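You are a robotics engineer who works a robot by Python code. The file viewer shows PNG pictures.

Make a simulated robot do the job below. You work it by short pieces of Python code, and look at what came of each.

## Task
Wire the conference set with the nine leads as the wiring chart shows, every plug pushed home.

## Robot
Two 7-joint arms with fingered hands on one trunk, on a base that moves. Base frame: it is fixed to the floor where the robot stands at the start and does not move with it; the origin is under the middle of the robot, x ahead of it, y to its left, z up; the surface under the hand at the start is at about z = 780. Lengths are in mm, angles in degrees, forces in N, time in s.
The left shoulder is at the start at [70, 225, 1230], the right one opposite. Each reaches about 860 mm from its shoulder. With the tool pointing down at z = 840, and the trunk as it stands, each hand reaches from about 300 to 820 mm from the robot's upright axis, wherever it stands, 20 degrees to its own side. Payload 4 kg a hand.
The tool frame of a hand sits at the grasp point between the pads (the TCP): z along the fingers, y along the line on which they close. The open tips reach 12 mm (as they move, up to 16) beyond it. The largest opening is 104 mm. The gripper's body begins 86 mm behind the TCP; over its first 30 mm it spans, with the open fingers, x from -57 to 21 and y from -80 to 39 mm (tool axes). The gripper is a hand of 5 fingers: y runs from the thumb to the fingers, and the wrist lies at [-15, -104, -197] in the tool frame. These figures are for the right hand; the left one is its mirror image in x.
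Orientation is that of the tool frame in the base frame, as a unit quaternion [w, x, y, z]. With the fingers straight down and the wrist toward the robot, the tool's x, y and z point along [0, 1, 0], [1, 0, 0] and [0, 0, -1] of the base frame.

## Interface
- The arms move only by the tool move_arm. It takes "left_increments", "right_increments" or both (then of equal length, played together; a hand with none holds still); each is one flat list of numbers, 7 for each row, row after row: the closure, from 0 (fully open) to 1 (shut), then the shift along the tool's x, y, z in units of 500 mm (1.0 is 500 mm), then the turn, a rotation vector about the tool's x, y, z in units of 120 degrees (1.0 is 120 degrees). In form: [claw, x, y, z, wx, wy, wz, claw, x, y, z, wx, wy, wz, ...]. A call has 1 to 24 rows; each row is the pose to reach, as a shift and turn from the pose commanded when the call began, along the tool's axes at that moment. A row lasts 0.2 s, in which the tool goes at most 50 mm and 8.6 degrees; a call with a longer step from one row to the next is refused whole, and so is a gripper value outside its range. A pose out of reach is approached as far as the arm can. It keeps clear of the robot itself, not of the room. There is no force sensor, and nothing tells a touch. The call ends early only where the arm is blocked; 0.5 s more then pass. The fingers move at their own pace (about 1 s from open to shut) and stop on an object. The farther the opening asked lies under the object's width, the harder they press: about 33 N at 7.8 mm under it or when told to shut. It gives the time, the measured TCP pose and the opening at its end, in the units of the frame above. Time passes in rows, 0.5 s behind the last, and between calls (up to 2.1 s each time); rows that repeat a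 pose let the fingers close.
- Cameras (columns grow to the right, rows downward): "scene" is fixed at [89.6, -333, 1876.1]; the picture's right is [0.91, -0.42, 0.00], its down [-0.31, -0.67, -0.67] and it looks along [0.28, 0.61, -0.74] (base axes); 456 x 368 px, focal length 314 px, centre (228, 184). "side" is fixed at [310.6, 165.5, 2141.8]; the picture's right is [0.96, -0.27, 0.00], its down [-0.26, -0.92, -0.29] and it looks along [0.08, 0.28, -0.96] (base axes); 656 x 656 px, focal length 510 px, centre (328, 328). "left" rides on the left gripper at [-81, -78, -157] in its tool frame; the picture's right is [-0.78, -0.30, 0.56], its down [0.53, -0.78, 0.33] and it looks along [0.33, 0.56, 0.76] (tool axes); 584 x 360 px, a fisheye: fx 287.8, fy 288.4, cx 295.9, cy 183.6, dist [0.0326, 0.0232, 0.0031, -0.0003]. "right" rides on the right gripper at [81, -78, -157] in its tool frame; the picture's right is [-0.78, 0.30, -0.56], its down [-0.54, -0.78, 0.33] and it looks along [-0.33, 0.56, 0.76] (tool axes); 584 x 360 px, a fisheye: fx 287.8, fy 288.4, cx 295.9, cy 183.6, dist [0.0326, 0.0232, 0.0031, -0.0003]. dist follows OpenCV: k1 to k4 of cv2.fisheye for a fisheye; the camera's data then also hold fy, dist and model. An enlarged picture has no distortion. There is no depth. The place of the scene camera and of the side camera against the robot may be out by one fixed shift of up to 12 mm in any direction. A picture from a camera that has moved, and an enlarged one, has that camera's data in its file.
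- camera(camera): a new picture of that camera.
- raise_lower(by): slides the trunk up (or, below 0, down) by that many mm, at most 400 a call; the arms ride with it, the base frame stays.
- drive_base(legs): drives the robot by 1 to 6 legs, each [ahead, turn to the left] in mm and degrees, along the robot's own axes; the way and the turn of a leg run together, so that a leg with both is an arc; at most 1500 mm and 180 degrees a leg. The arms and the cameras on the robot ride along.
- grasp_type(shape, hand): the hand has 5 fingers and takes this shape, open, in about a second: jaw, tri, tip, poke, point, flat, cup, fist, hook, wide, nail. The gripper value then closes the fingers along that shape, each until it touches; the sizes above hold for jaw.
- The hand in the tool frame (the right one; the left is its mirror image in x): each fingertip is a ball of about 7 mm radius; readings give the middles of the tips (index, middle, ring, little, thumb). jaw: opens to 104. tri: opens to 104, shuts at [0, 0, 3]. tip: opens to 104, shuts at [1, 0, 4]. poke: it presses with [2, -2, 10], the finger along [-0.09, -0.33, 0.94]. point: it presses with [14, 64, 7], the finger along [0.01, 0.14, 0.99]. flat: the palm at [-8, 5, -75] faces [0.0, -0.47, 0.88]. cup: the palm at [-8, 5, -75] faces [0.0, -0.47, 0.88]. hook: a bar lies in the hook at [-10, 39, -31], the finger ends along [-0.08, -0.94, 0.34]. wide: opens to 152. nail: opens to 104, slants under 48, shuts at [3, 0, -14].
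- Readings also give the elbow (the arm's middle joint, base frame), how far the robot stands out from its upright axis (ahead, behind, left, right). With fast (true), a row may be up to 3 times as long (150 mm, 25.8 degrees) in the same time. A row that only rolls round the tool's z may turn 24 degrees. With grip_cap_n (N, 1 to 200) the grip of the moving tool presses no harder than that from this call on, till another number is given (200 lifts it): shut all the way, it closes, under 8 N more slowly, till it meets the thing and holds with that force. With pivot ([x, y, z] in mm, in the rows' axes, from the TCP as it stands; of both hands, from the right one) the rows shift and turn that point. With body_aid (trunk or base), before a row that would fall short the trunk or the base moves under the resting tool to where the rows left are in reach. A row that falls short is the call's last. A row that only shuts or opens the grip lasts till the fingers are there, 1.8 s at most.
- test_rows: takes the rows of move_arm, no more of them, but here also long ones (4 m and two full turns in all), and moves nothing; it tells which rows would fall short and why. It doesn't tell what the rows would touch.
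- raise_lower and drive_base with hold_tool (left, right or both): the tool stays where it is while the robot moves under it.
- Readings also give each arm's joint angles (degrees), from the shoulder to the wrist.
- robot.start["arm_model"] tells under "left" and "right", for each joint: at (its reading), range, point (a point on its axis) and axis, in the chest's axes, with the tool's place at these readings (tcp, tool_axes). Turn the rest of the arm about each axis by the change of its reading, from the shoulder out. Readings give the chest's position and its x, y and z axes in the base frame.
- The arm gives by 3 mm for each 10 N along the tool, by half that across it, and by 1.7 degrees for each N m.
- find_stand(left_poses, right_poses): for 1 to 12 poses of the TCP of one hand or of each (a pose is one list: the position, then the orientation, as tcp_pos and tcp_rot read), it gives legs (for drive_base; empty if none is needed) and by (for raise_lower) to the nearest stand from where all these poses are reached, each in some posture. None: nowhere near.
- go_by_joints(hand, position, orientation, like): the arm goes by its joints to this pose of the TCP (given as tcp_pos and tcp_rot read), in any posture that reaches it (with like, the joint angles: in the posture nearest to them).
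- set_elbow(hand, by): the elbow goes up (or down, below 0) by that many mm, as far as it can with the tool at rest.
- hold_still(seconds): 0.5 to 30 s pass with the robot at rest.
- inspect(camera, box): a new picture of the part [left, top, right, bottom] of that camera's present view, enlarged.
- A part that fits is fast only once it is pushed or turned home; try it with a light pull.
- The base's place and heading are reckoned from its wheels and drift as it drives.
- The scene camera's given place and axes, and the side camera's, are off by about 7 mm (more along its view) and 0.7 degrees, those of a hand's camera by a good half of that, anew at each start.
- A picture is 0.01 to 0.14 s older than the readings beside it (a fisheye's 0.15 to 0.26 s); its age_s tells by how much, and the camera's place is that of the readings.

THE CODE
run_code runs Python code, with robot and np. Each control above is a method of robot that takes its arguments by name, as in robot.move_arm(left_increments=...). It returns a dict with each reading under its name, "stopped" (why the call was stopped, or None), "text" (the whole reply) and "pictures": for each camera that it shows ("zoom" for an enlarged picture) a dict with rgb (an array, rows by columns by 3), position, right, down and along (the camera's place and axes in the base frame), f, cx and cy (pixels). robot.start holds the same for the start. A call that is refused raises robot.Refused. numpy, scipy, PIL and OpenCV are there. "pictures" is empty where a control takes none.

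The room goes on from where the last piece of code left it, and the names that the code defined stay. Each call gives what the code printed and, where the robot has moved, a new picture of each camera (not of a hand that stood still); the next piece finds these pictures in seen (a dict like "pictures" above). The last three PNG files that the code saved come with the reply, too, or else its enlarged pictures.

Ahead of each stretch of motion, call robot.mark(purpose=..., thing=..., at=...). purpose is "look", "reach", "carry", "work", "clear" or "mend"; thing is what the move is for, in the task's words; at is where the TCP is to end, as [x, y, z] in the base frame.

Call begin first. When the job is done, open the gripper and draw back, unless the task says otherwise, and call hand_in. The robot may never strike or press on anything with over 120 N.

Request:
begin()

```text
The code runs in /workdir/runs/start0.
clock: 0.0
left_tcp_pos: [342.6, 525.1, 1093.5]
left_tcp_rot: [0.0, 0.707, 0.707, 0.0]
left_gripper_width: 103.7
left_shape: jaw
left_fingertips: [[-5.7, 58.5, 2.4], [10.3, 59.0, 3.9], [28.0, 59.9, 0.2], [43.0, 56.9, -19.1], [0.2, -58.5, 2.0]]
left_joint angles: [-22.9, 57.5, 64.2, 118.2, 76.3, -97.6, -1.5]
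left_elbow: [14.7, 513.7, 1076.4]
right_tcp_pos: [564.2, 22.7, 1072.4]
right_tcp_rot: [0.001, 0.706, 0.708, 0.0]
right_gripper_width: 103.5
right_shape: jaw
right_fingertips: [[6.3, 58.2, 2.5], [-10.5, 59.3, 4.0], [-27.6, 58.8, 0.0], [-43.5, 57.4, -18.7], [0.1, -59.1, 1.5]]
right_joint angles: [81.5, 13.6, -73.0, 96.6, -133.5, 97.1, -106.7]
right_elbow: [394.3, -283.7, 1188.0]
trunk travel left (down, up): [-725.0, 215.0]
robot x, y, heading: [-3.8, 0.0, -0.3]
stands out: [640.0, 270.0, 591.0, 348.0]
chest position: [0.0, -0.0, 1229.2]
chest axes: [[1.0, 0.0, -0.0002], [0.0, 1.0, -0.0002], [0.0002, 0.0002, 1.0]]
at 0 s; pictures: scene, right, left, side
```

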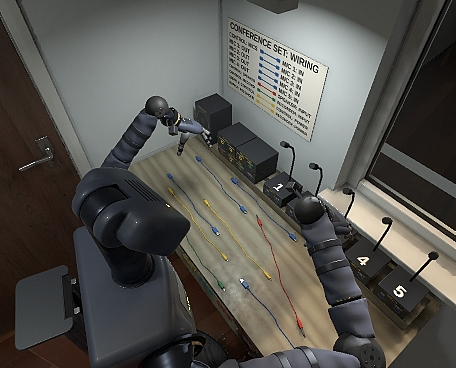

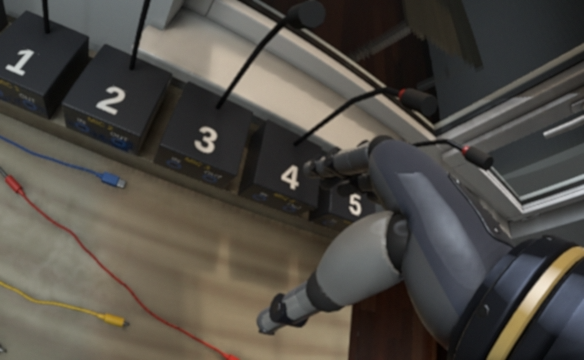

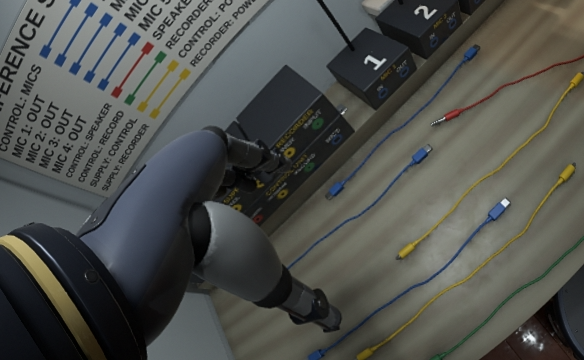

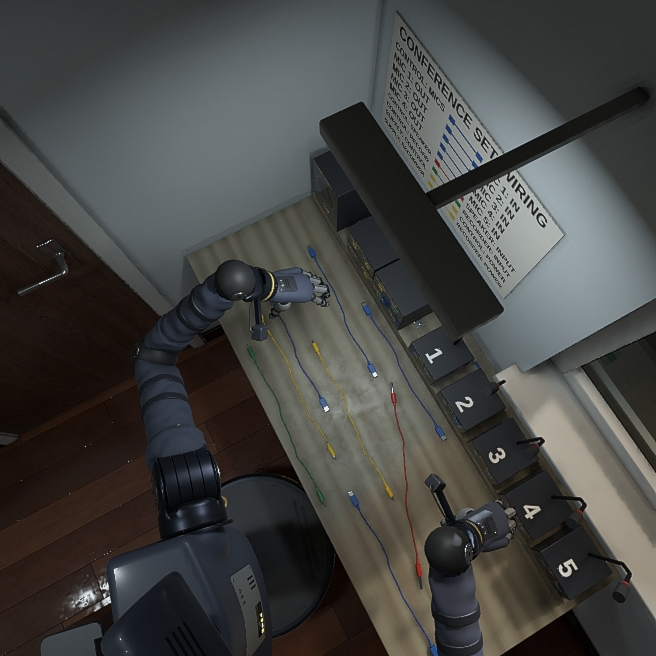

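```python
from PIL import Image
import os, json
print(robot.start.keys())
print(robot.start['arm_model'])
def save(p,name,scale=1):
    im=Image.fromarray(np.asarray(p['rgb']).astype(np.uint8))
    if scale!=1: im=im.resize((int(im.width*scale),int(im.height*scale)),Image.LANCZOS)
    im.save(name)
r=robot.inspect(camera='scene',box=[215,10,340,145])
print(r['text']); print({k:v for k,v in r['pictures']['zoom'].items() if k!='rgb'}, r['pictures']['zoom']['rgb'].shape)
save(r['pictures']['zoom'],'a.png')
r=robot.inspect(camera='scene',box=[185,85,305,205])
save(r['pictures']['zoom'],'b.png')
r=robot.inspect(camera='left',box=[200,40,440,240])
save(r['pictures']['zoom'],'c.png')
```

```text
dict_keys(['stopped', 'text', 'clock', 'left_tcp_pos', 'left_tcp_rot', 'left_gripper_width', 'left_shape', 'left_fingertips', 'left_joint angles', 'left_elbow', 'right_tcp_pos', 'right_tcp_rot', 'right_gripper_width', 'right_shape', 'right_fingertips', 'right_joint angles', 'right_elbow', 'trunk travel left (down, up)', 'robot x, y, heading', 'stands out', 'chest position', 'chest axes', 'pictures', 'arm_model'])
{'left': {'at': [-22.9, 57.52, 64.22, 118.25, 76.3, -97.56, -1.55], 'range': [[-66.0, 170.0], [-23.0, 147.0], [-147.0, 147.0], [2.0, 144.0], [-164.0, 164.0], [-115.0, 115.0], [-172.0, 172.0]], 'point': [[69.8, 154.7, 0.1], [69.8, 224.7, 0.1], [49.1, 308.3, -48.8], [14.8, 512.8, -152.5], [88.4, 534.9, -86.6], [238.5, 540.5, 61.3], [271.6, 540.5, 17.4]], 'axis': [[0.0, -1.0, -0.0002], [0.9213, 0.0001, -0.3889], [0.2089, -0.8436, 0.4946], [0.6868, -0.2335, -0.6883], [-0.7121, -0.0266, -0.7016], [0.0213, -0.9996, 0.0163], [-0.6019, 0.0002, 0.7985]], 'slides': [False, False, False, False, False, False, False], 'tcp': [342.9, 525.5, -135.9], 'tool_axes': [[0.0003, 1.0, -0.0001], [1.0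, -0.0003, 0.0002], [0.0002, -0.0001, -1.0]]}, 'right': {'at': [81.5, 13.63, -72.98, 96.62, -133.52, 97.13, -106.74], 'range': [[-66.0, 170.0], [-23.0, 147.0], [-147.0, 147.0], [2.0, 144.0], [-164.0, 164.0], [-115.0, 115.0], [-172.0, 172.0]], 'point': [[69.8, -155.3, 0.0], [69.8, -225.3, 0.0], [165.0, -248.6, -14.2], [392.3, -284.4, -42.2], [427.3, -192.7, -17.5], [459.6, 7.6, 39.7], [492.7, 7.6, -4.3]], 'axis': [[0.0, -1.0, -0.0002], [-0.1476, 0.0002, -0.9891], [0.9612, -0.2356, -0.1435], [0.0729, -0.2847, 0.9559], [0.1534, 0.9502, 0.2713], [-0.7647, 0.288, -0.5764], [0.6019, 0.0002, -0.7986]], 'slides': [False, False, False, False, False, False, False], 'tcp': [564.1, 22.6, -157.6], 'tool_axes': [[-0.0001, 1.0, 0.0001], [1.0, 0.0001, 0.0001], [0.0001, 0.0001, -1.0]]}}
2.73 times; it has an f, cx and cy of its own
{'position': array([  89.6, -333. , 1876.1]), 'right': array([ 0.9082, -0.4185,  0.    ]), 'down': array([-0.3108, -0.6745, -0.6697]), 'along': array([ 0.2803,  0.6082, -0.7426]), 'f': 855.6, 'cx': 93.1, 'cy': 474.3, 'age_s': 0.096} (368, 456, 3)
at 0 s; pictures: a.png, b.png, c.png
```

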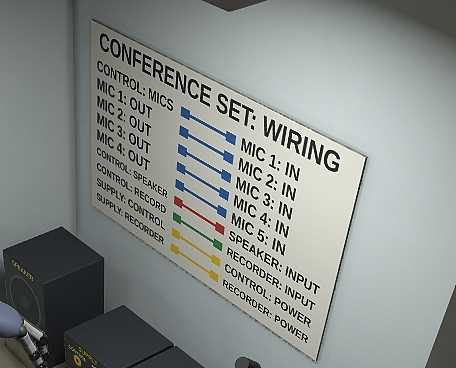

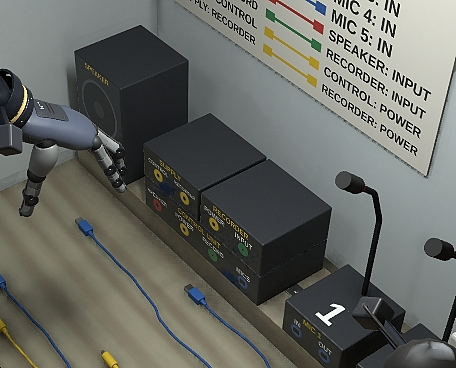

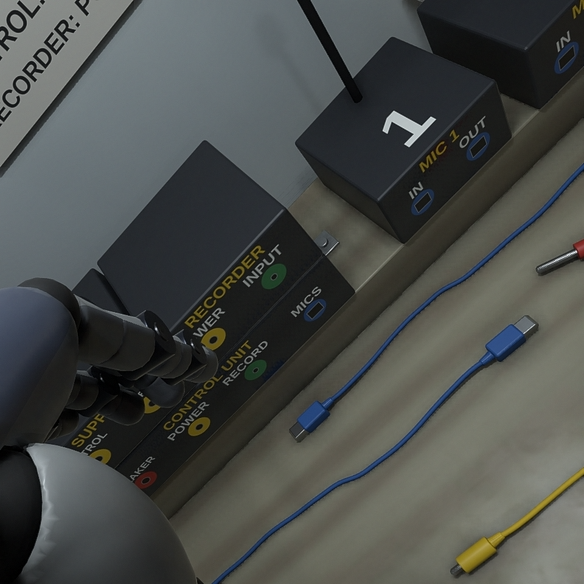

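```python
Z={}
def zoom(cam,box,name,scale=1):
    r=robot.inspect(camera=cam,box=box)
    p=r['pictures']['zoom']; Z[name]=p
    save(p,name+'.png',scale)
    return p
p=zoom('scene',[195,115,275,190],'s_dev',2)
p=zoom('side',[300,130,460,330],'t_dev',1.5)
p=zoom('side',[400,310,640,620],'t_mic',1.5)
```

```text
at 0 s; pictures: s_dev.png, t_dev.png, t_mic.png
```

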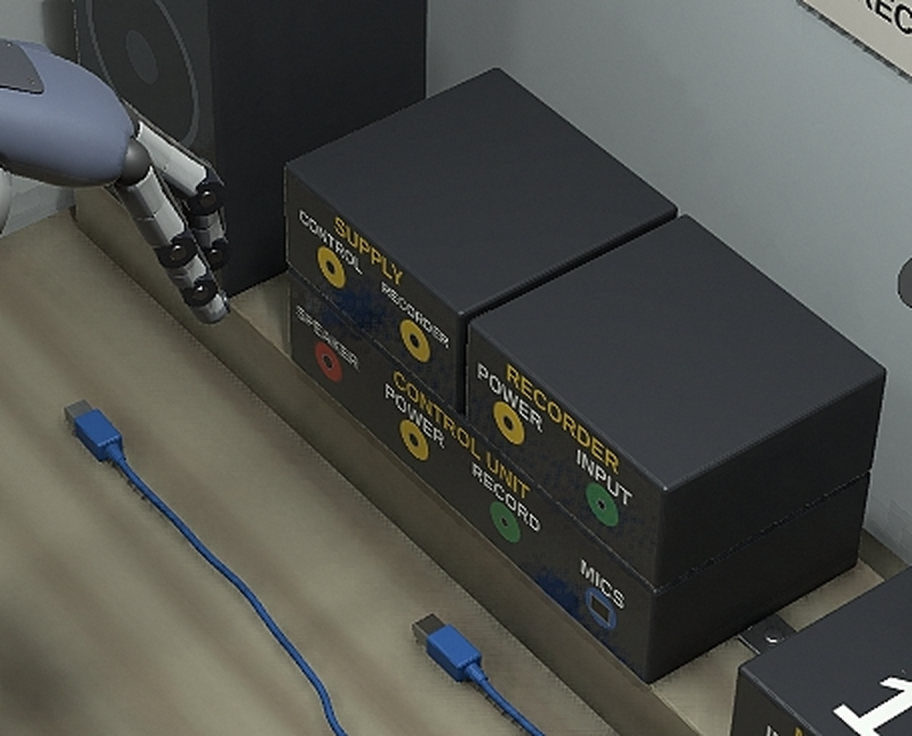

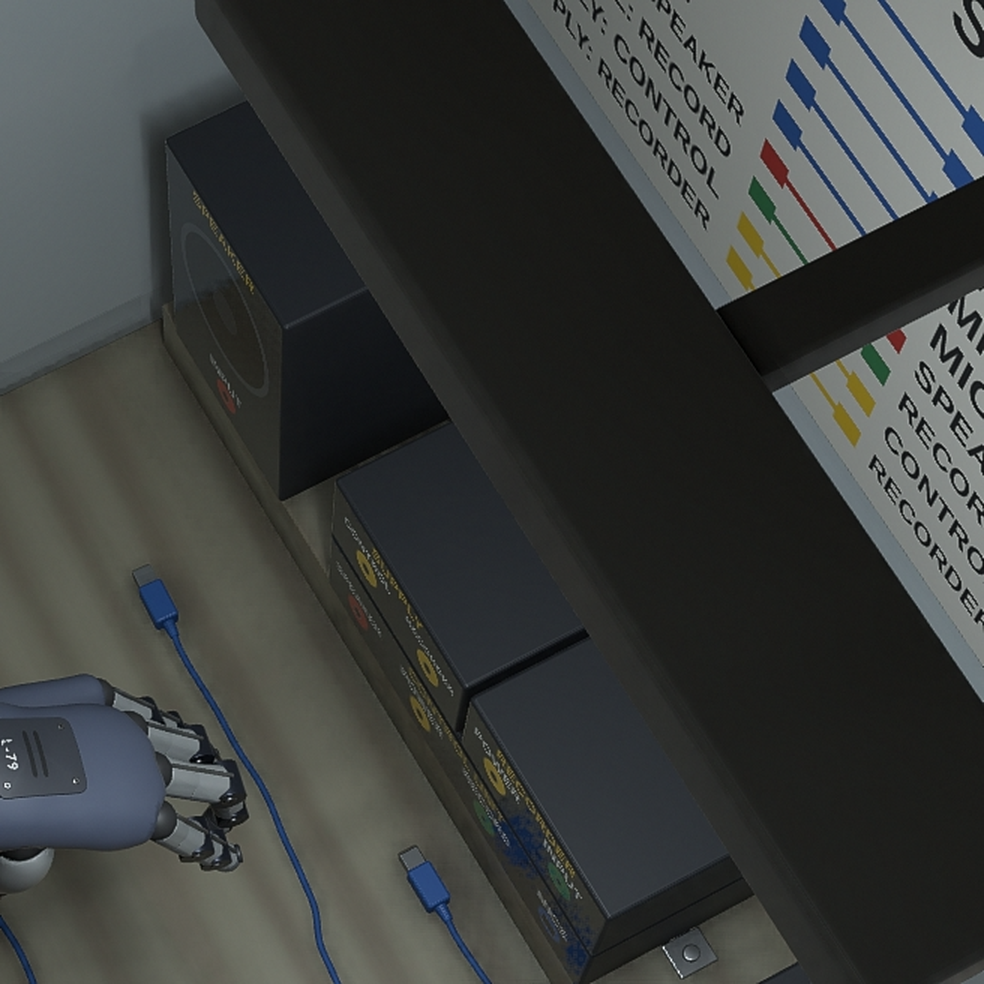

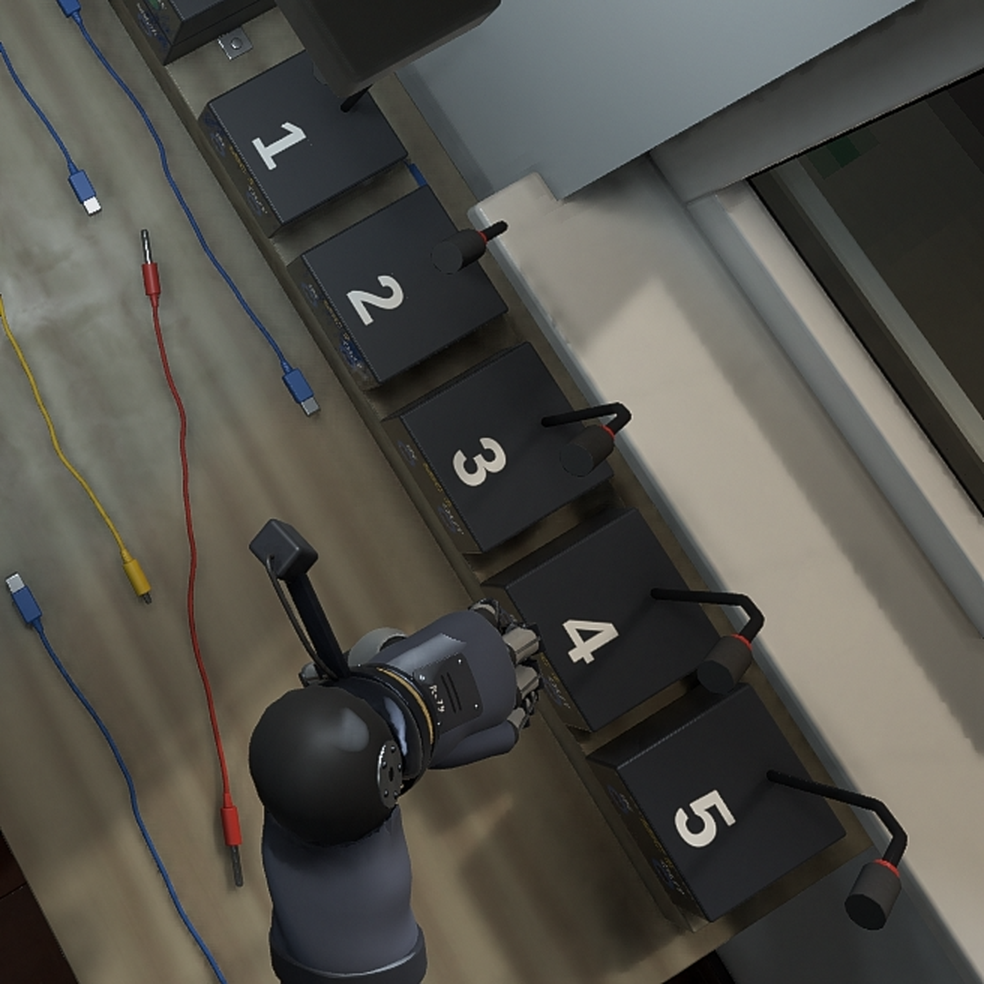

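```python
p=zoom('side',[430,320,540,430],'a',1.3)
p=zoom('side',[330,470,520,656],'b',1.3)
p=zoom('scene',[150,130,350,368],'c',2)
```

```text
at 0 s; pictures: a.png, b.png, c.png
```

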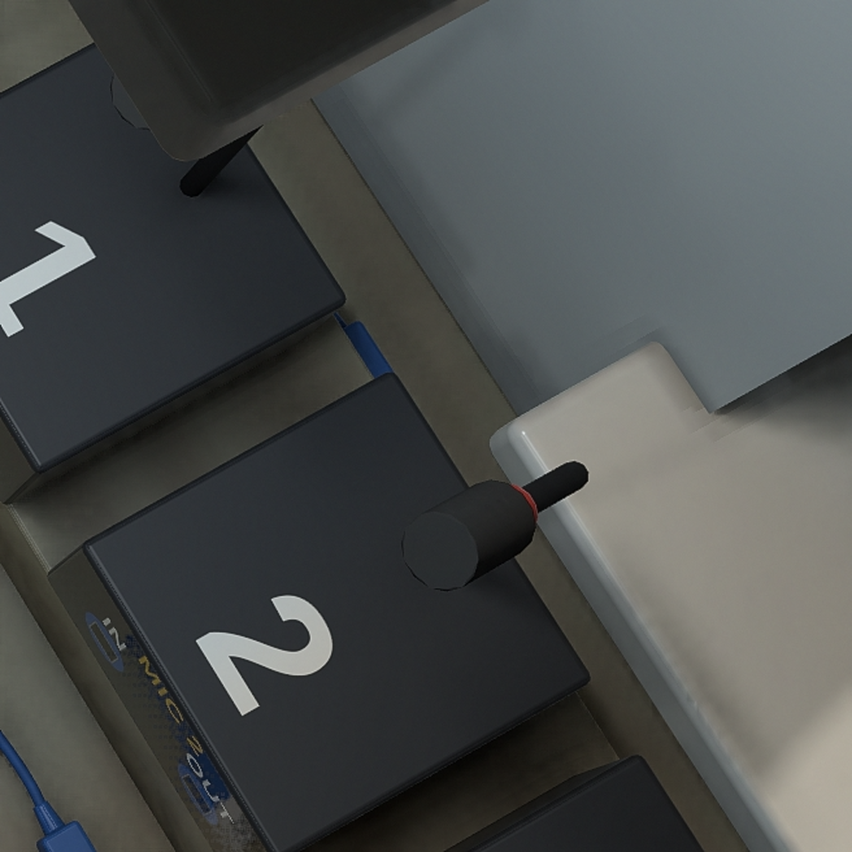

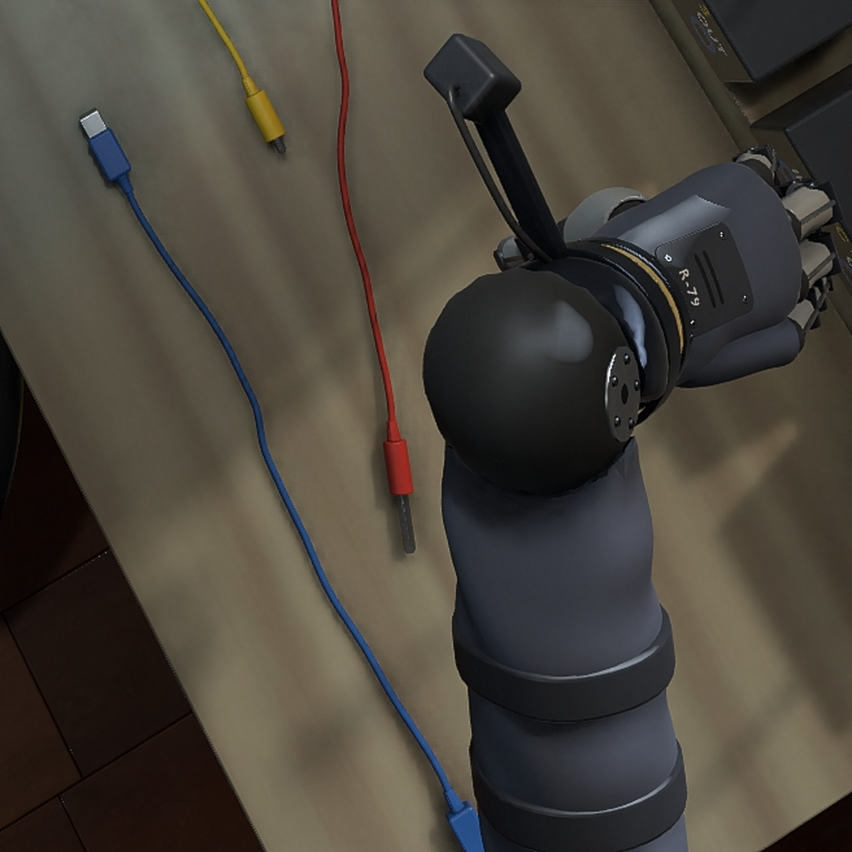

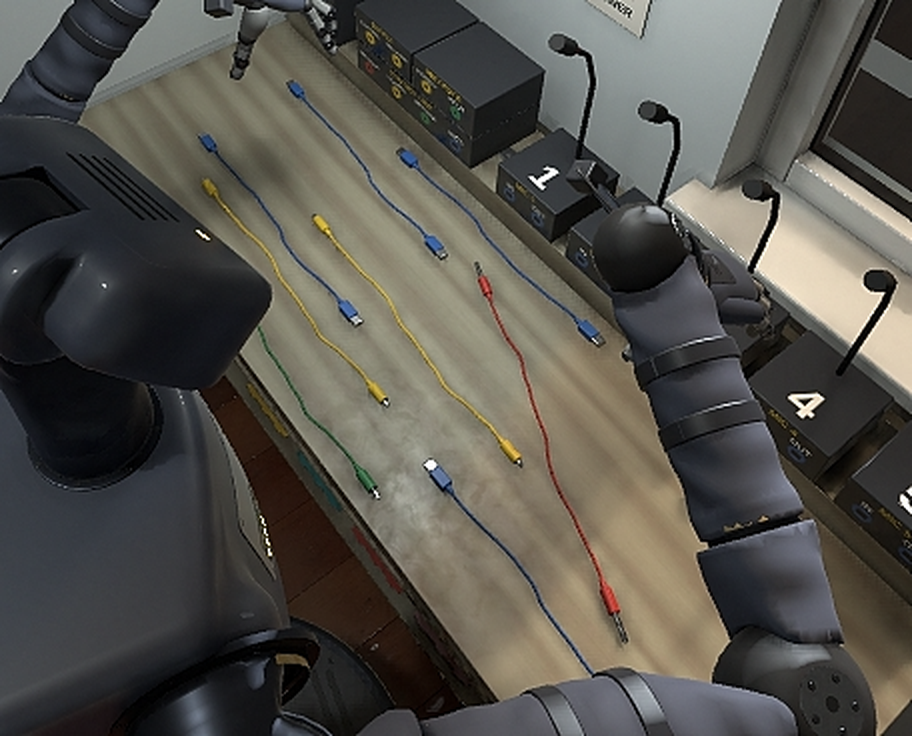

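```python
p=zoom('scene',[255,145,335,225],'a',2)
p=zoom('left',[290,0,470,130],'b',1.5)
p=zoom('right',[0,0,220,200],'c',1.5)
```

```text
at 0 s; pictures: a.png, b.png, c.png
```

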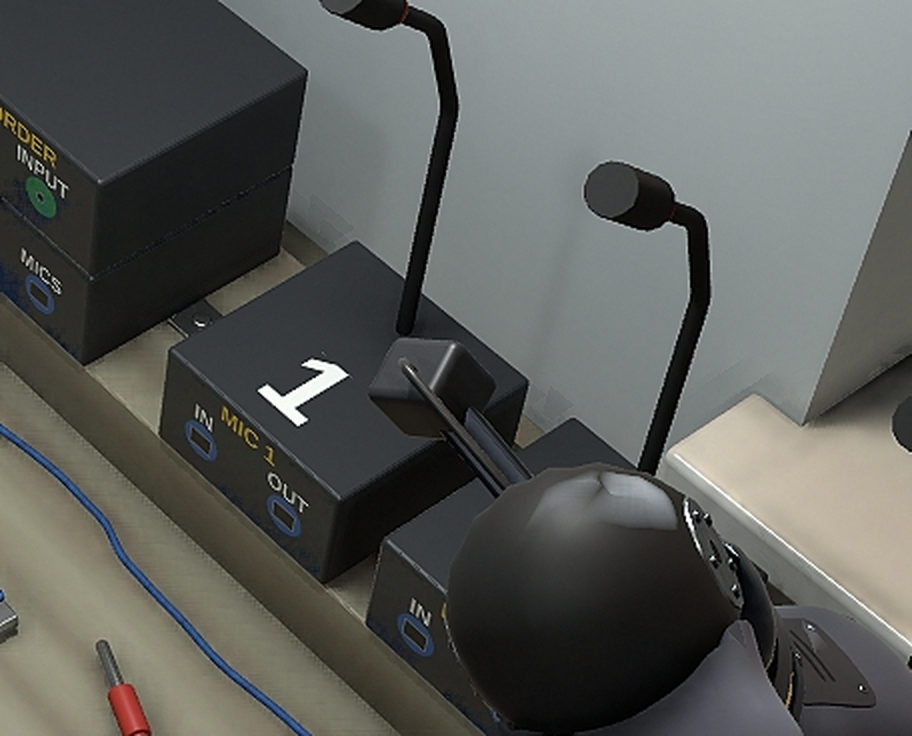

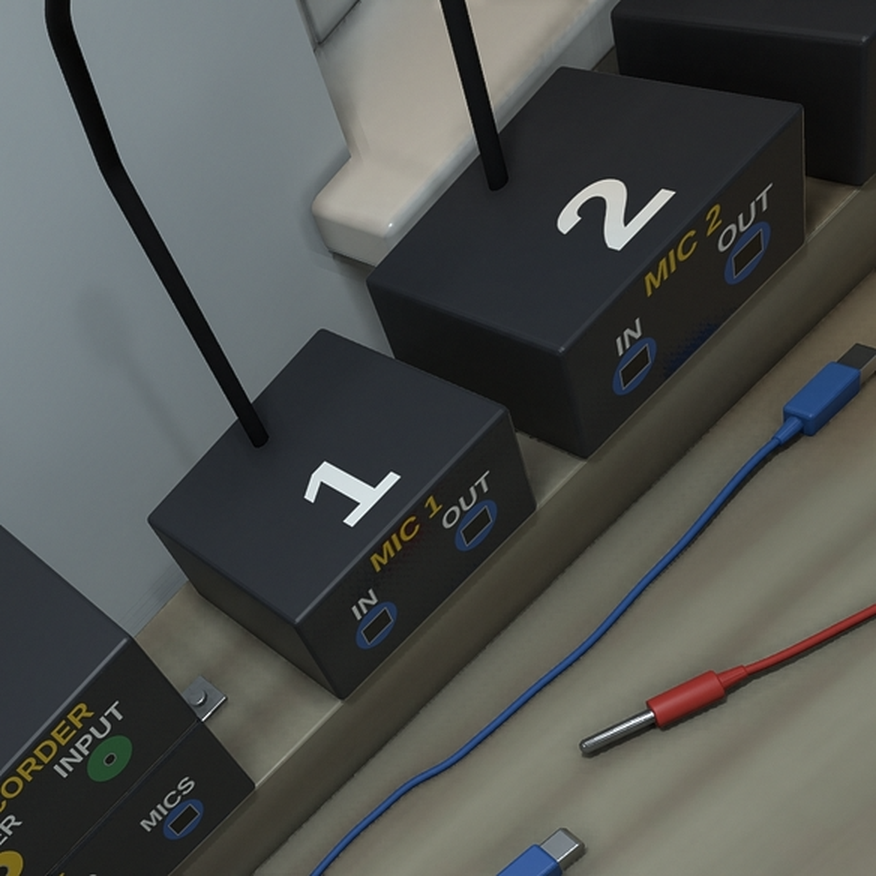

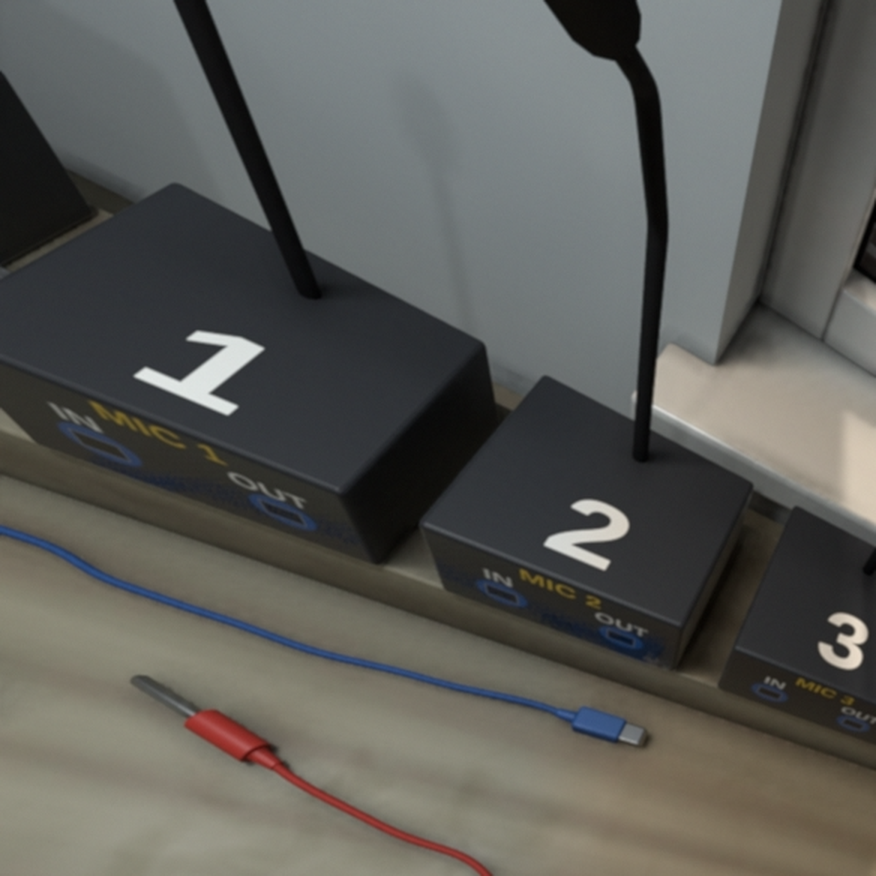

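```python
import cv2
from scipy.spatial.transform import Rotation as Rot
from scipy.optimize import least_squares
np.set_printoptions(precision=1,suppress=True,linewidth=160)
def ray(p,u,v):
    if p.get('dist') is not None:
        K=np.array([[p['f'],0,p['cx']],[0,p.get('fy',p['f']),p['cy']],[0,0,1.]])
        xy=cv2.fisheye.undistortPoints(np.array([[[u,v]]],float),K,np.array(p['dist'],float))[0,0]
    else: xy=[(u-p['cx'])/p['f'],(v-p['cy'])/p['f']]
    d=np.array(p['right'])*xy[0]+np.array(p['down'])*xy[1]+np.array(p['along'])
    return np.array(p['position'],float),d/np.linalg.norm(d)
def onz(p,u,v,z):
    o,d=ray(p,u,v); return o+d*(z-o[2])/d[2]
def tri(rs):
    A=np.zeros((3,3));b=np.zeros(3)
    for o,d in rs:
        M=np.eye(3)-np.outer(d,d);A+=M;b+=M@o
    X=np.linalg.solve(A,b)
    return X,[float(np.round(np.linalg.norm(np.cross(X-o,d)),1)) for o,d in rs]
print({k:v for k,v in robot.start['pictures']['left'].items() if k!='rgb'})
print({k:v for k,v in Z['b'].items() if k!='rgb'})
Z['S1']=Z['a'];Z['L1']=Z['b'];Z['R1']=Z['c']
def rz(n,u,v,s): return ray(Z[n],u/s-0.0,v/s-0.0)
pts={
'm1_top_FL':[('S1',168,350,2),('L1',297,624,1.5),('t_mic',207,103,1.5)],
'm1_top_FR':[('S1',335,498,2),('L1',507,408,1.5),('t_mic',282,224,1.5),('R1',341,493,1.5)],
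'm1_top_BR':[('S1',529,382,2),('L1',322,329,1.5),('t_mic',408,158,1.5),('R1',485,344,1.5)],
'm1_top_BL':[('S1',357,240,2),('L1',148,519,1.5),('R1',175,183,1.5)],
'm1_bot_FR':[('S1',325,583,2),('L1',538,510,1.5),('R1',379,563,1.5)],
'm1_in':[('S1',201,440,2),('L1',376,626,1.5),('R1',99,446,1.5)],
'm1_out':[('S1',284,516,2),('L1',476,526,1.5),('R1',281,513,1.5)],
'm2_in':[('S1',415,636,2),('L1',634,367,1.5),('R1',501,595,1.5)],
'm2_out':[('L1',747,253,1.5),('R1',622,638,1.5)],
'mics':[('S1',39,295,2),('L1',183,820,1.5)],
'rec_in':[('S1',40,197,2),('L1',110,760,1.5)],
'sill':[('S1',665,452,2),('L1',313,205,1.5),('t_mic',470,211,1.5),('R1',635,395,1.5)],
'redtip':[('S1',102,643,2),('L1',582,750,1.5),('t_mic',144,230,1.5),('R1',132,680,1.5)],
}
for k,v in pts.items():
    print(k,*tri([rz(*a) for a in v]))
```

```text
{'position': array([ 265. ,  444.7, 1249.6]), 'right': array([-0.3, -0.8, -0.6]), 'down': array([-0.8,  0.5, -0.3]), 'along': array([ 0.6,  0.3, -0.8]), 'f': 287.8, 'cx': 295.9, 'cy': 183.6, 'fy': 288.4, 'dist': array([ 0.,  0.,  0., -0.]), 'model': 'fisheye', 'age_s': 0.215}
{'position': array([ 265. ,  444.7, 1249.6]), 'right': array([-0.3, -0.8, -0.6]), 'down': array([-0.8,  0.5, -0.3]), 'along': array([ 0.6,  0.3, -0.8]), 'f': 727.4, 'cx': 16.7, 'cy': 658.6, 'age_s': 0.215}
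m1_top_FL [607.7 428.3 880.5] [3.8, 3.0, 5.3]
m1_top_FR [631.1 317.7 883.1] [4.2, 3.2, 5.6, 0.9]
m1_top_BR [747.5 342.4 882.2] [6.1, 2.6, 4.9, 2.2]
m1_top_BL [721.7 451.5 884.1] [5.3, 1.7, 4.2]
m1_bot_FR [632.  314.9 822.6] [3.7, 0.5, 3.6]
m1_in [610.4 397.6 847. ] [4.2, 2.1, 3.4]
m1_out [623.  342.3 846.5] [4.3, 2.1, 3.6]
m2_in [642.2 259.3 845.3] [4.0, 2.7, 3.3]
m2_out [653.3 205.5 849.9] [0.8, 0.8]
mics [590.  515.2 839.3] [2.0, 2.0]
rec_in [588.4 519.  904.4] [1.7, 1.7]
sill [790.3 293.7 879.9] [16.0, 30.0, 10.6, 7.9]
redtip [542.  358.7 776. ] [5.3, 2.3, 4.9, 3.9]
at 0 s; pictures: none, as the robot has not moved
```

```python
p=zoom('left',[470,150,584,240],'a',1.5)
p=zoom('left',[385,100,475,190],'b',1.5)
p=zoom('left',[265,95,355,205],'c',1.5)
```

```text
at 0 s; pictures: a.png, b.png, c.png
```

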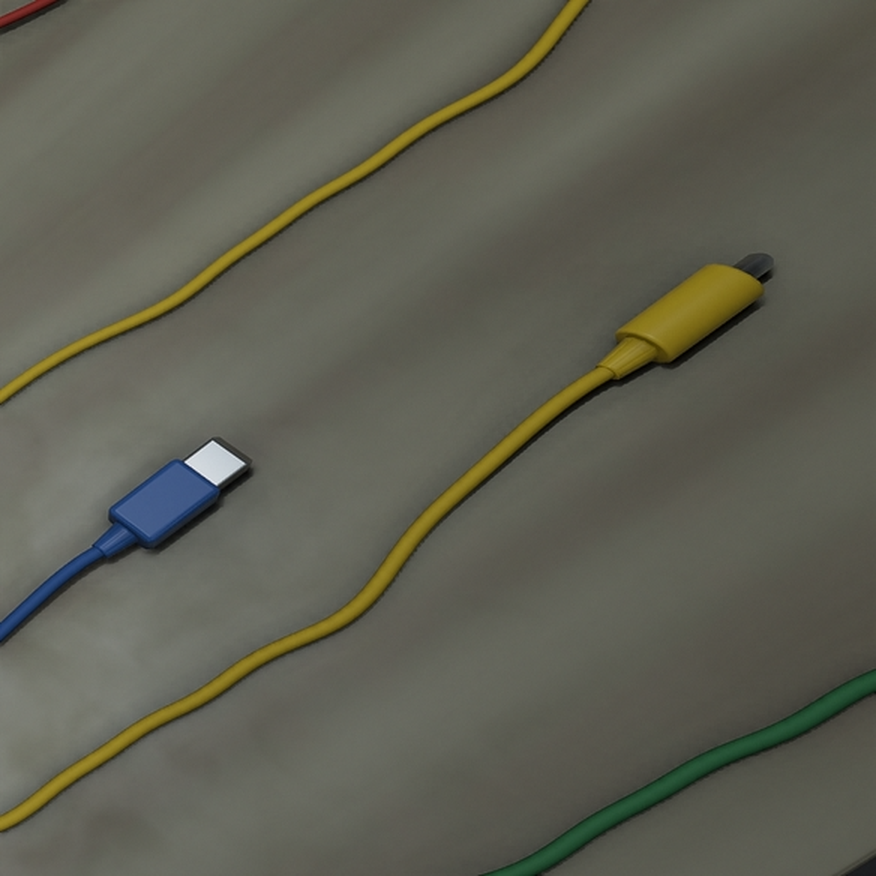

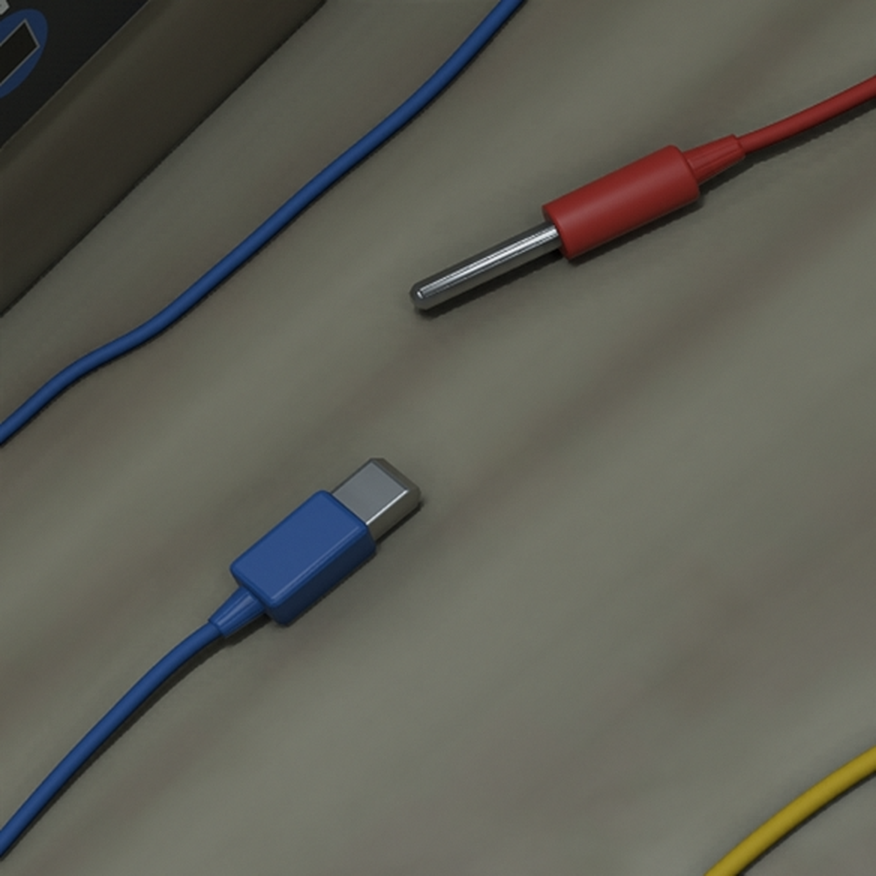

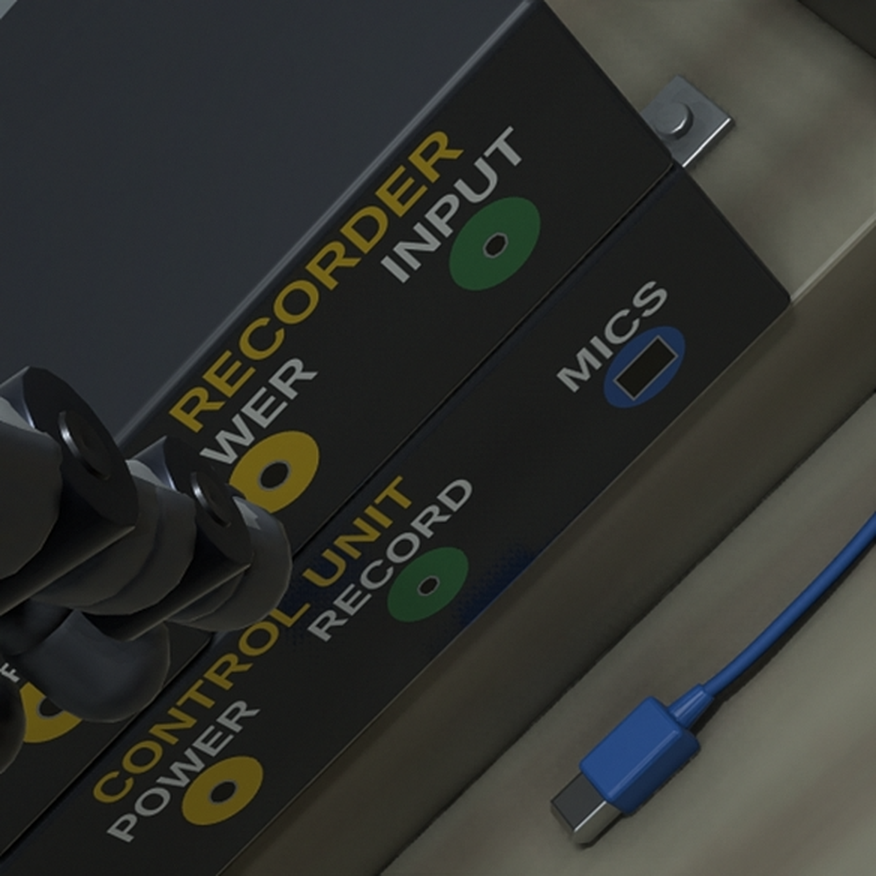

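```python
p=zoom('side',[400,280,510,390],'T2',1.5)
p=zoom('side',[470,380,580,490],'T3',1.5)
p=zoom('side',[520,480,640,610],'T4',1.5)
```

```text
at 0 s; pictures: T2.png, T3.png, T4.png
```

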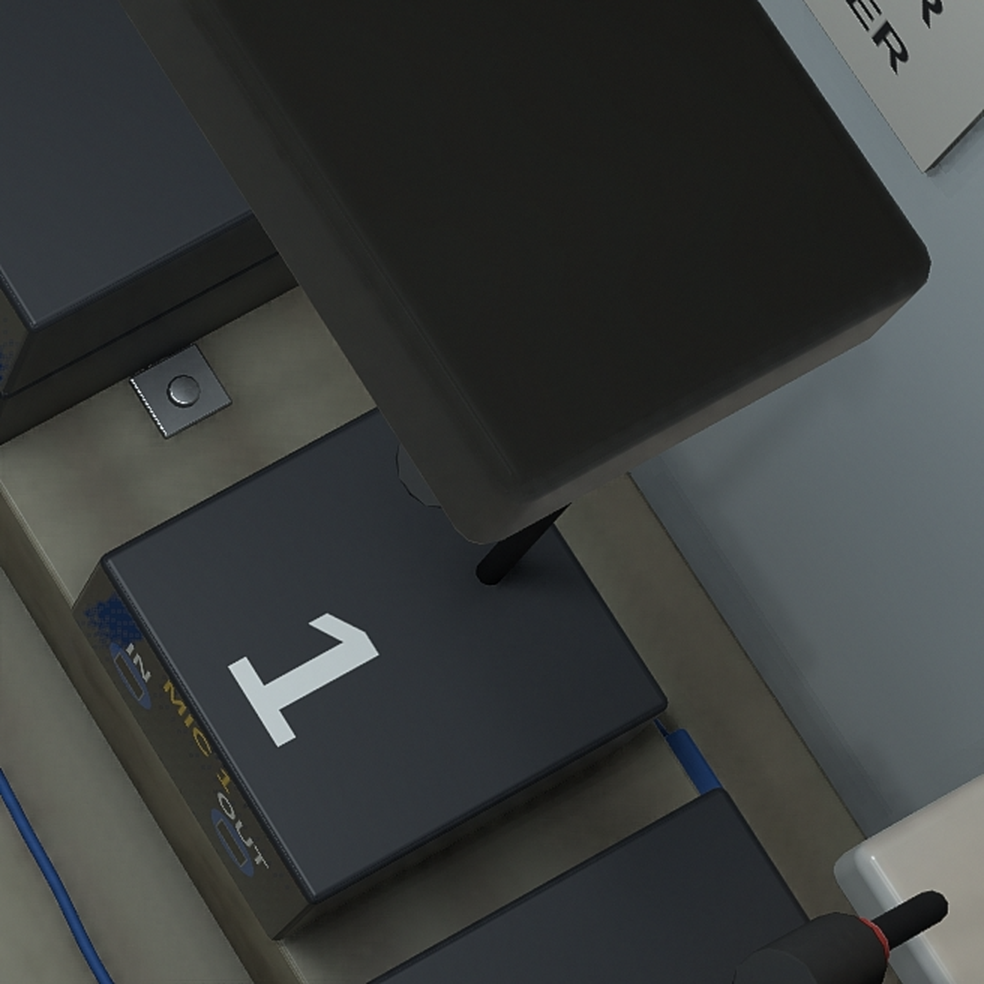

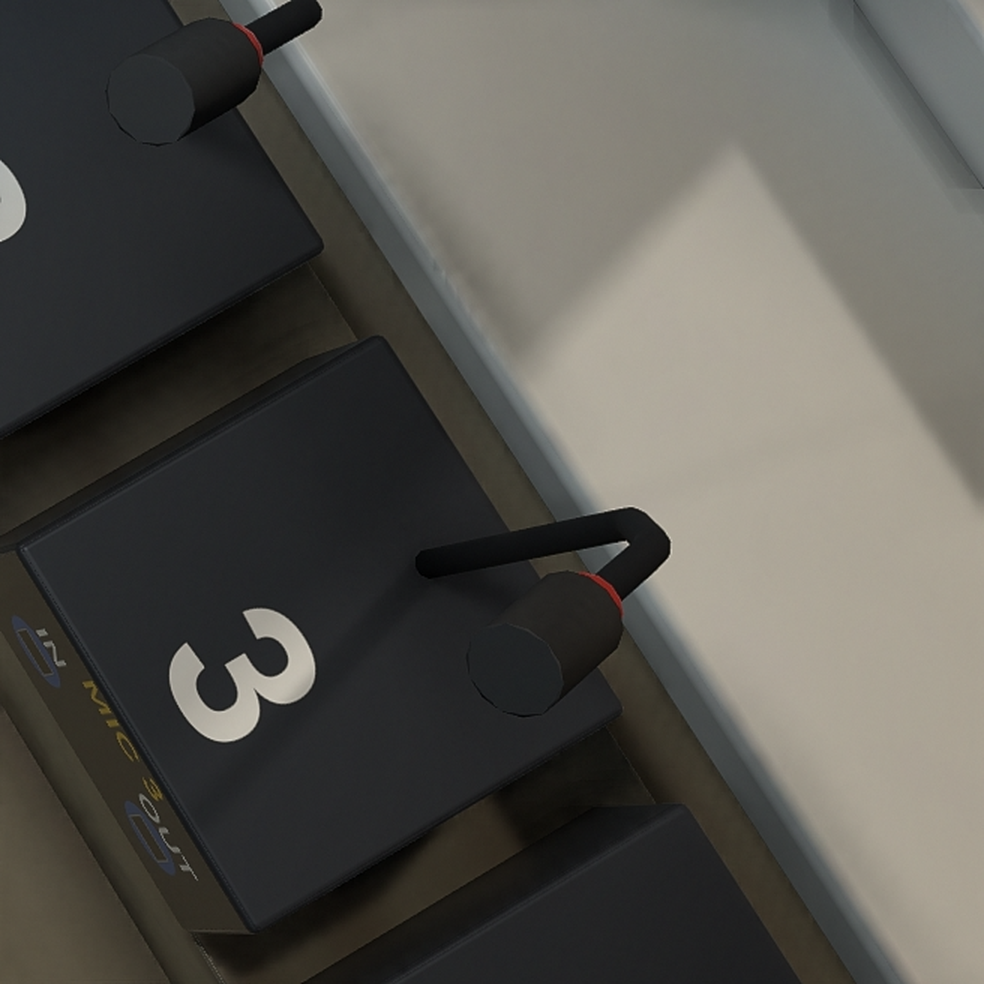

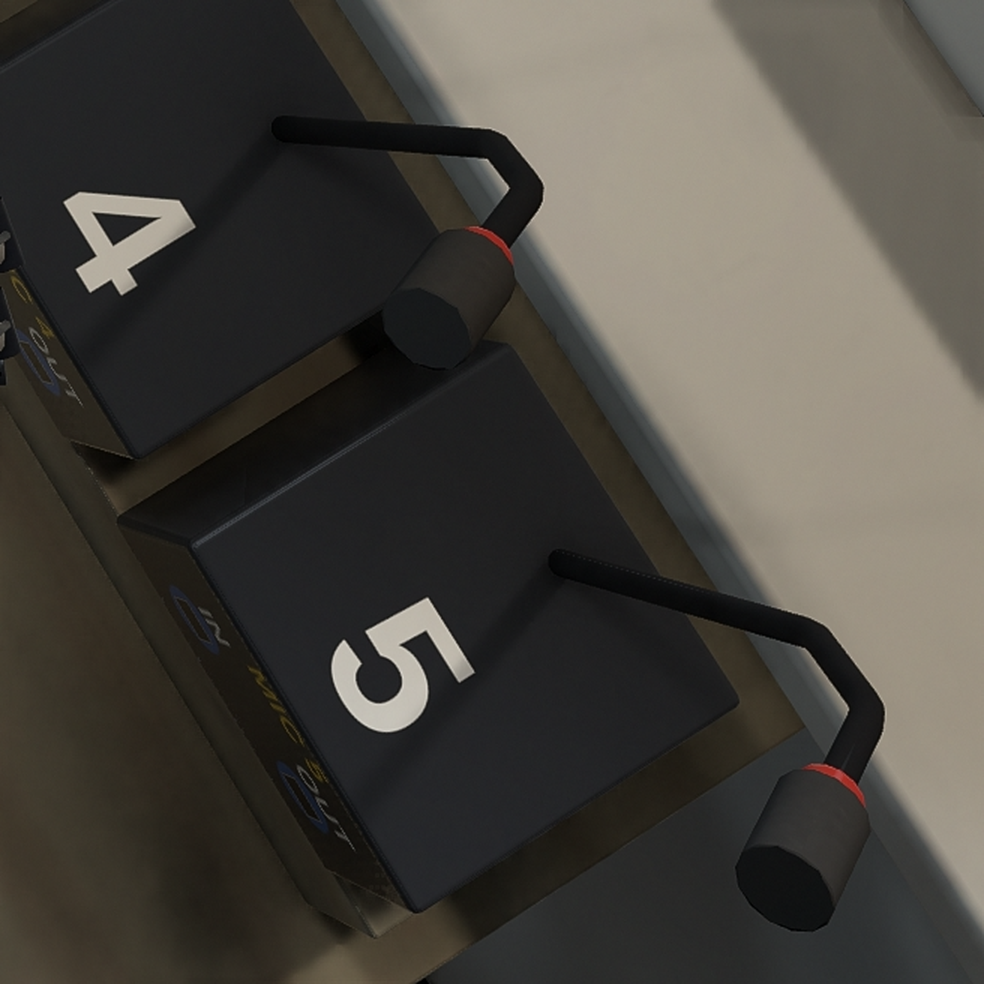

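```python
def P(n,u,v,z,s=1.5): return onz(Z[n],u/s,v/s,z)
a=P('T2',107,560,882);b=P('T4',415,911,882)
print(a,b,np.degrees(np.arctan2(*(a-b)[[1,0]]))-90)
th=np.radians(np.degrees(np.arctan2(*(a-b)[[1,0]]))-90)
EX=np.array([np.cos(th),np.sin(th),0]);EY=np.array([-np.sin(th),np.cos(th),0])
def D(p): return np.array([p@EX,p@EY,p[2]])
for k,(n,u,v,z) in {'m1FL':('T2',107,560,882),'m1FR':('T2',316,900,882),'m1BR':('T2',666,704,882),'m2BL':('T2',720,790,882),
 'riser back':('T2',677,758,820),'riser front':('T2',280,940,820),'plug far corner':('T2',684,729,788),'plug far side':('T2',721,789,788),'wall':('T2',628,474,780),'wall2':('T2',862,838,780),
 'sill':('T2',835,870,880),'stackFR':('T2',35,325,940),'neck1':('T2',488,575,882),'m5FR':('T4',415,911,882),'m5BR':('T4',738,703,882),'deskcorner':('T4',801,731,780),'riser back3':('T3',335,300,820)}.items():
    print(k,D(P(n,u,v,z)))
for k,v in pts.items(): print(k,D(tri([rz(*a) for a in v])[0]))
print('robot', D(np.array([0,0,0.])), 'side cam',D(Z['T2']['position']))
side=robot.start['pictures']['side']
for k,(u,v) in {'desk FL':(186,257),'desk front':(383,650),'b1a':(312,252),'b1b':(374,371),'b2a':(367,310),'b2b':(442,434),'b3b':(325,406),'b4a':(353,497),'b4b':(433,650),'y1a':(316,346),'y1b':(390,493),'y2b':(332,452),'ra':(394,397),'rb':(419,570),'ga':(251,351),'gb':(321,495)}.items():
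    print(k,D(onz(side,u,v,785)))
```

```text
[607.5 432.2 882. ] [ 760.  -225.7  882. ] 13.052528152163035
m1FL [689.4 283.8 882. ]
m1FR [689.6 171.7 882. ]
m1BR [806.4 172.  882. ]
m2BL [806.1 143.9 882. ]
riser back [823.2 160.7 820. ]
riser front [691.2 170.7 820. ]
plug far corner [841.7 168.9 788. ]
plug far side [841.3 148.  788. ]
wall [874.1 245.6 780. ]
wall2 [873.4 115.2 780. ]
sill [822.5 109.4 880. ]
stackFR [690.8 342.  940. ]
neck1 [782.6 228.  882. ]
m5FR [ 689.4 -391.5  882. ]
m5BR [ 807.2 -392.1  882. ]
deskcorner [ 857.7 -447.5  780. ]
riser back3 [824.3  13.9 820. ]
m1_top_FL [688.7 280.  880.5]
m1_top_FR [686.6 166.9 883.1]
m1_top_BR [805.5 164.7 882.2]
m1_top_BL [805.  276.8 884.1]
m1_bot_FR [686.8 164.  822.6]
m1_in [684.4 249.5 847. ]
m1_out [684.2 192.7 846.5]
m2_in [684.1 107.5 845.3]
m2_out [682.8  52.6 849.9]
mics [691.1 368.6 839.3]
rec_in [690.4 372.7 904.4]
sill [836.2 107.6 879.9]
redtip [609. 227. 776.]
robot [0. 0. 0.] side cam [ 340.    91.1 2141.8]
desk FL [275.  831.2 785. ]
desk front [ 270.6 -304.7  785. ]
b1a [602.8 670.5 785. ]
b1b [584.7 279.7 785. ]
b2a [654.7 439.9 785. ]
b2b [656.7  49.6 785. ]
b3b [423.  260.1 785. ]
b4a [375.7  24.6 785. ]
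b4b [ 373.2 -360.6  785. ]
y1a [479.8 416.5 785. ]
y1b [462.7 -11.8 785. ]
y2b [382.2 147.  785. ]
ra [596.1 193.1 785. ]
rb [ 433.9 -199.1  785. ]
ga [316.8 489.2 785. ]
gb [307.   67.5 785. ]
at 0 s; pictures: none, as the robot has not moved
```

```python
def d2(n,a,b,z): return np.linalg.norm(P(n,*a,z)-P(n,*b,z))
print('blue body len',d2('b',(231,570),(326,491),788),'w',d2('b',(326,491),(368,525),788),'tongue len',d2('b',(333,492),(378,458),787),'w',d2('b',(372,459),(416,491),787))
print('red body',d2('b',(556,231),(688,176),787),'pin',d2('b',(413,299),(556,235),787),'dia',d2('b',(605,180),(630,235),787),'pin dia',d2('b',(480,260),(492,286),787),'relief',d2('b',(692,168),(742,147),787))
print('yellow body',d2('a',(640,345),(742,275),787),'dia',d2('a',(665,297),(708,330),787),'pin',d2('a',(745,272),(772,260),787))
p=zoom('side',[235,290,345,420],'a',1.5)
p=zoom('side',[295,430,405,540],'b',1.5)
p=zoom('scene',[140,90,230,170],'c',2)
```

```text
blue body len 25.313600376060023 w 12.463457634967476 tongue len 11.246763635092188 w 12.337023023444706
red body 25.368821938813632 pin 29.33234229116338 dia 15.033495249530144 pin dia 7.272670633072091 relief 9.287897136038252
yellow body 28.02373852756814 dia 11.908021948007642 pin 5.867385576106802
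at 0 s; pictures: a.png, b.png, c.png
```

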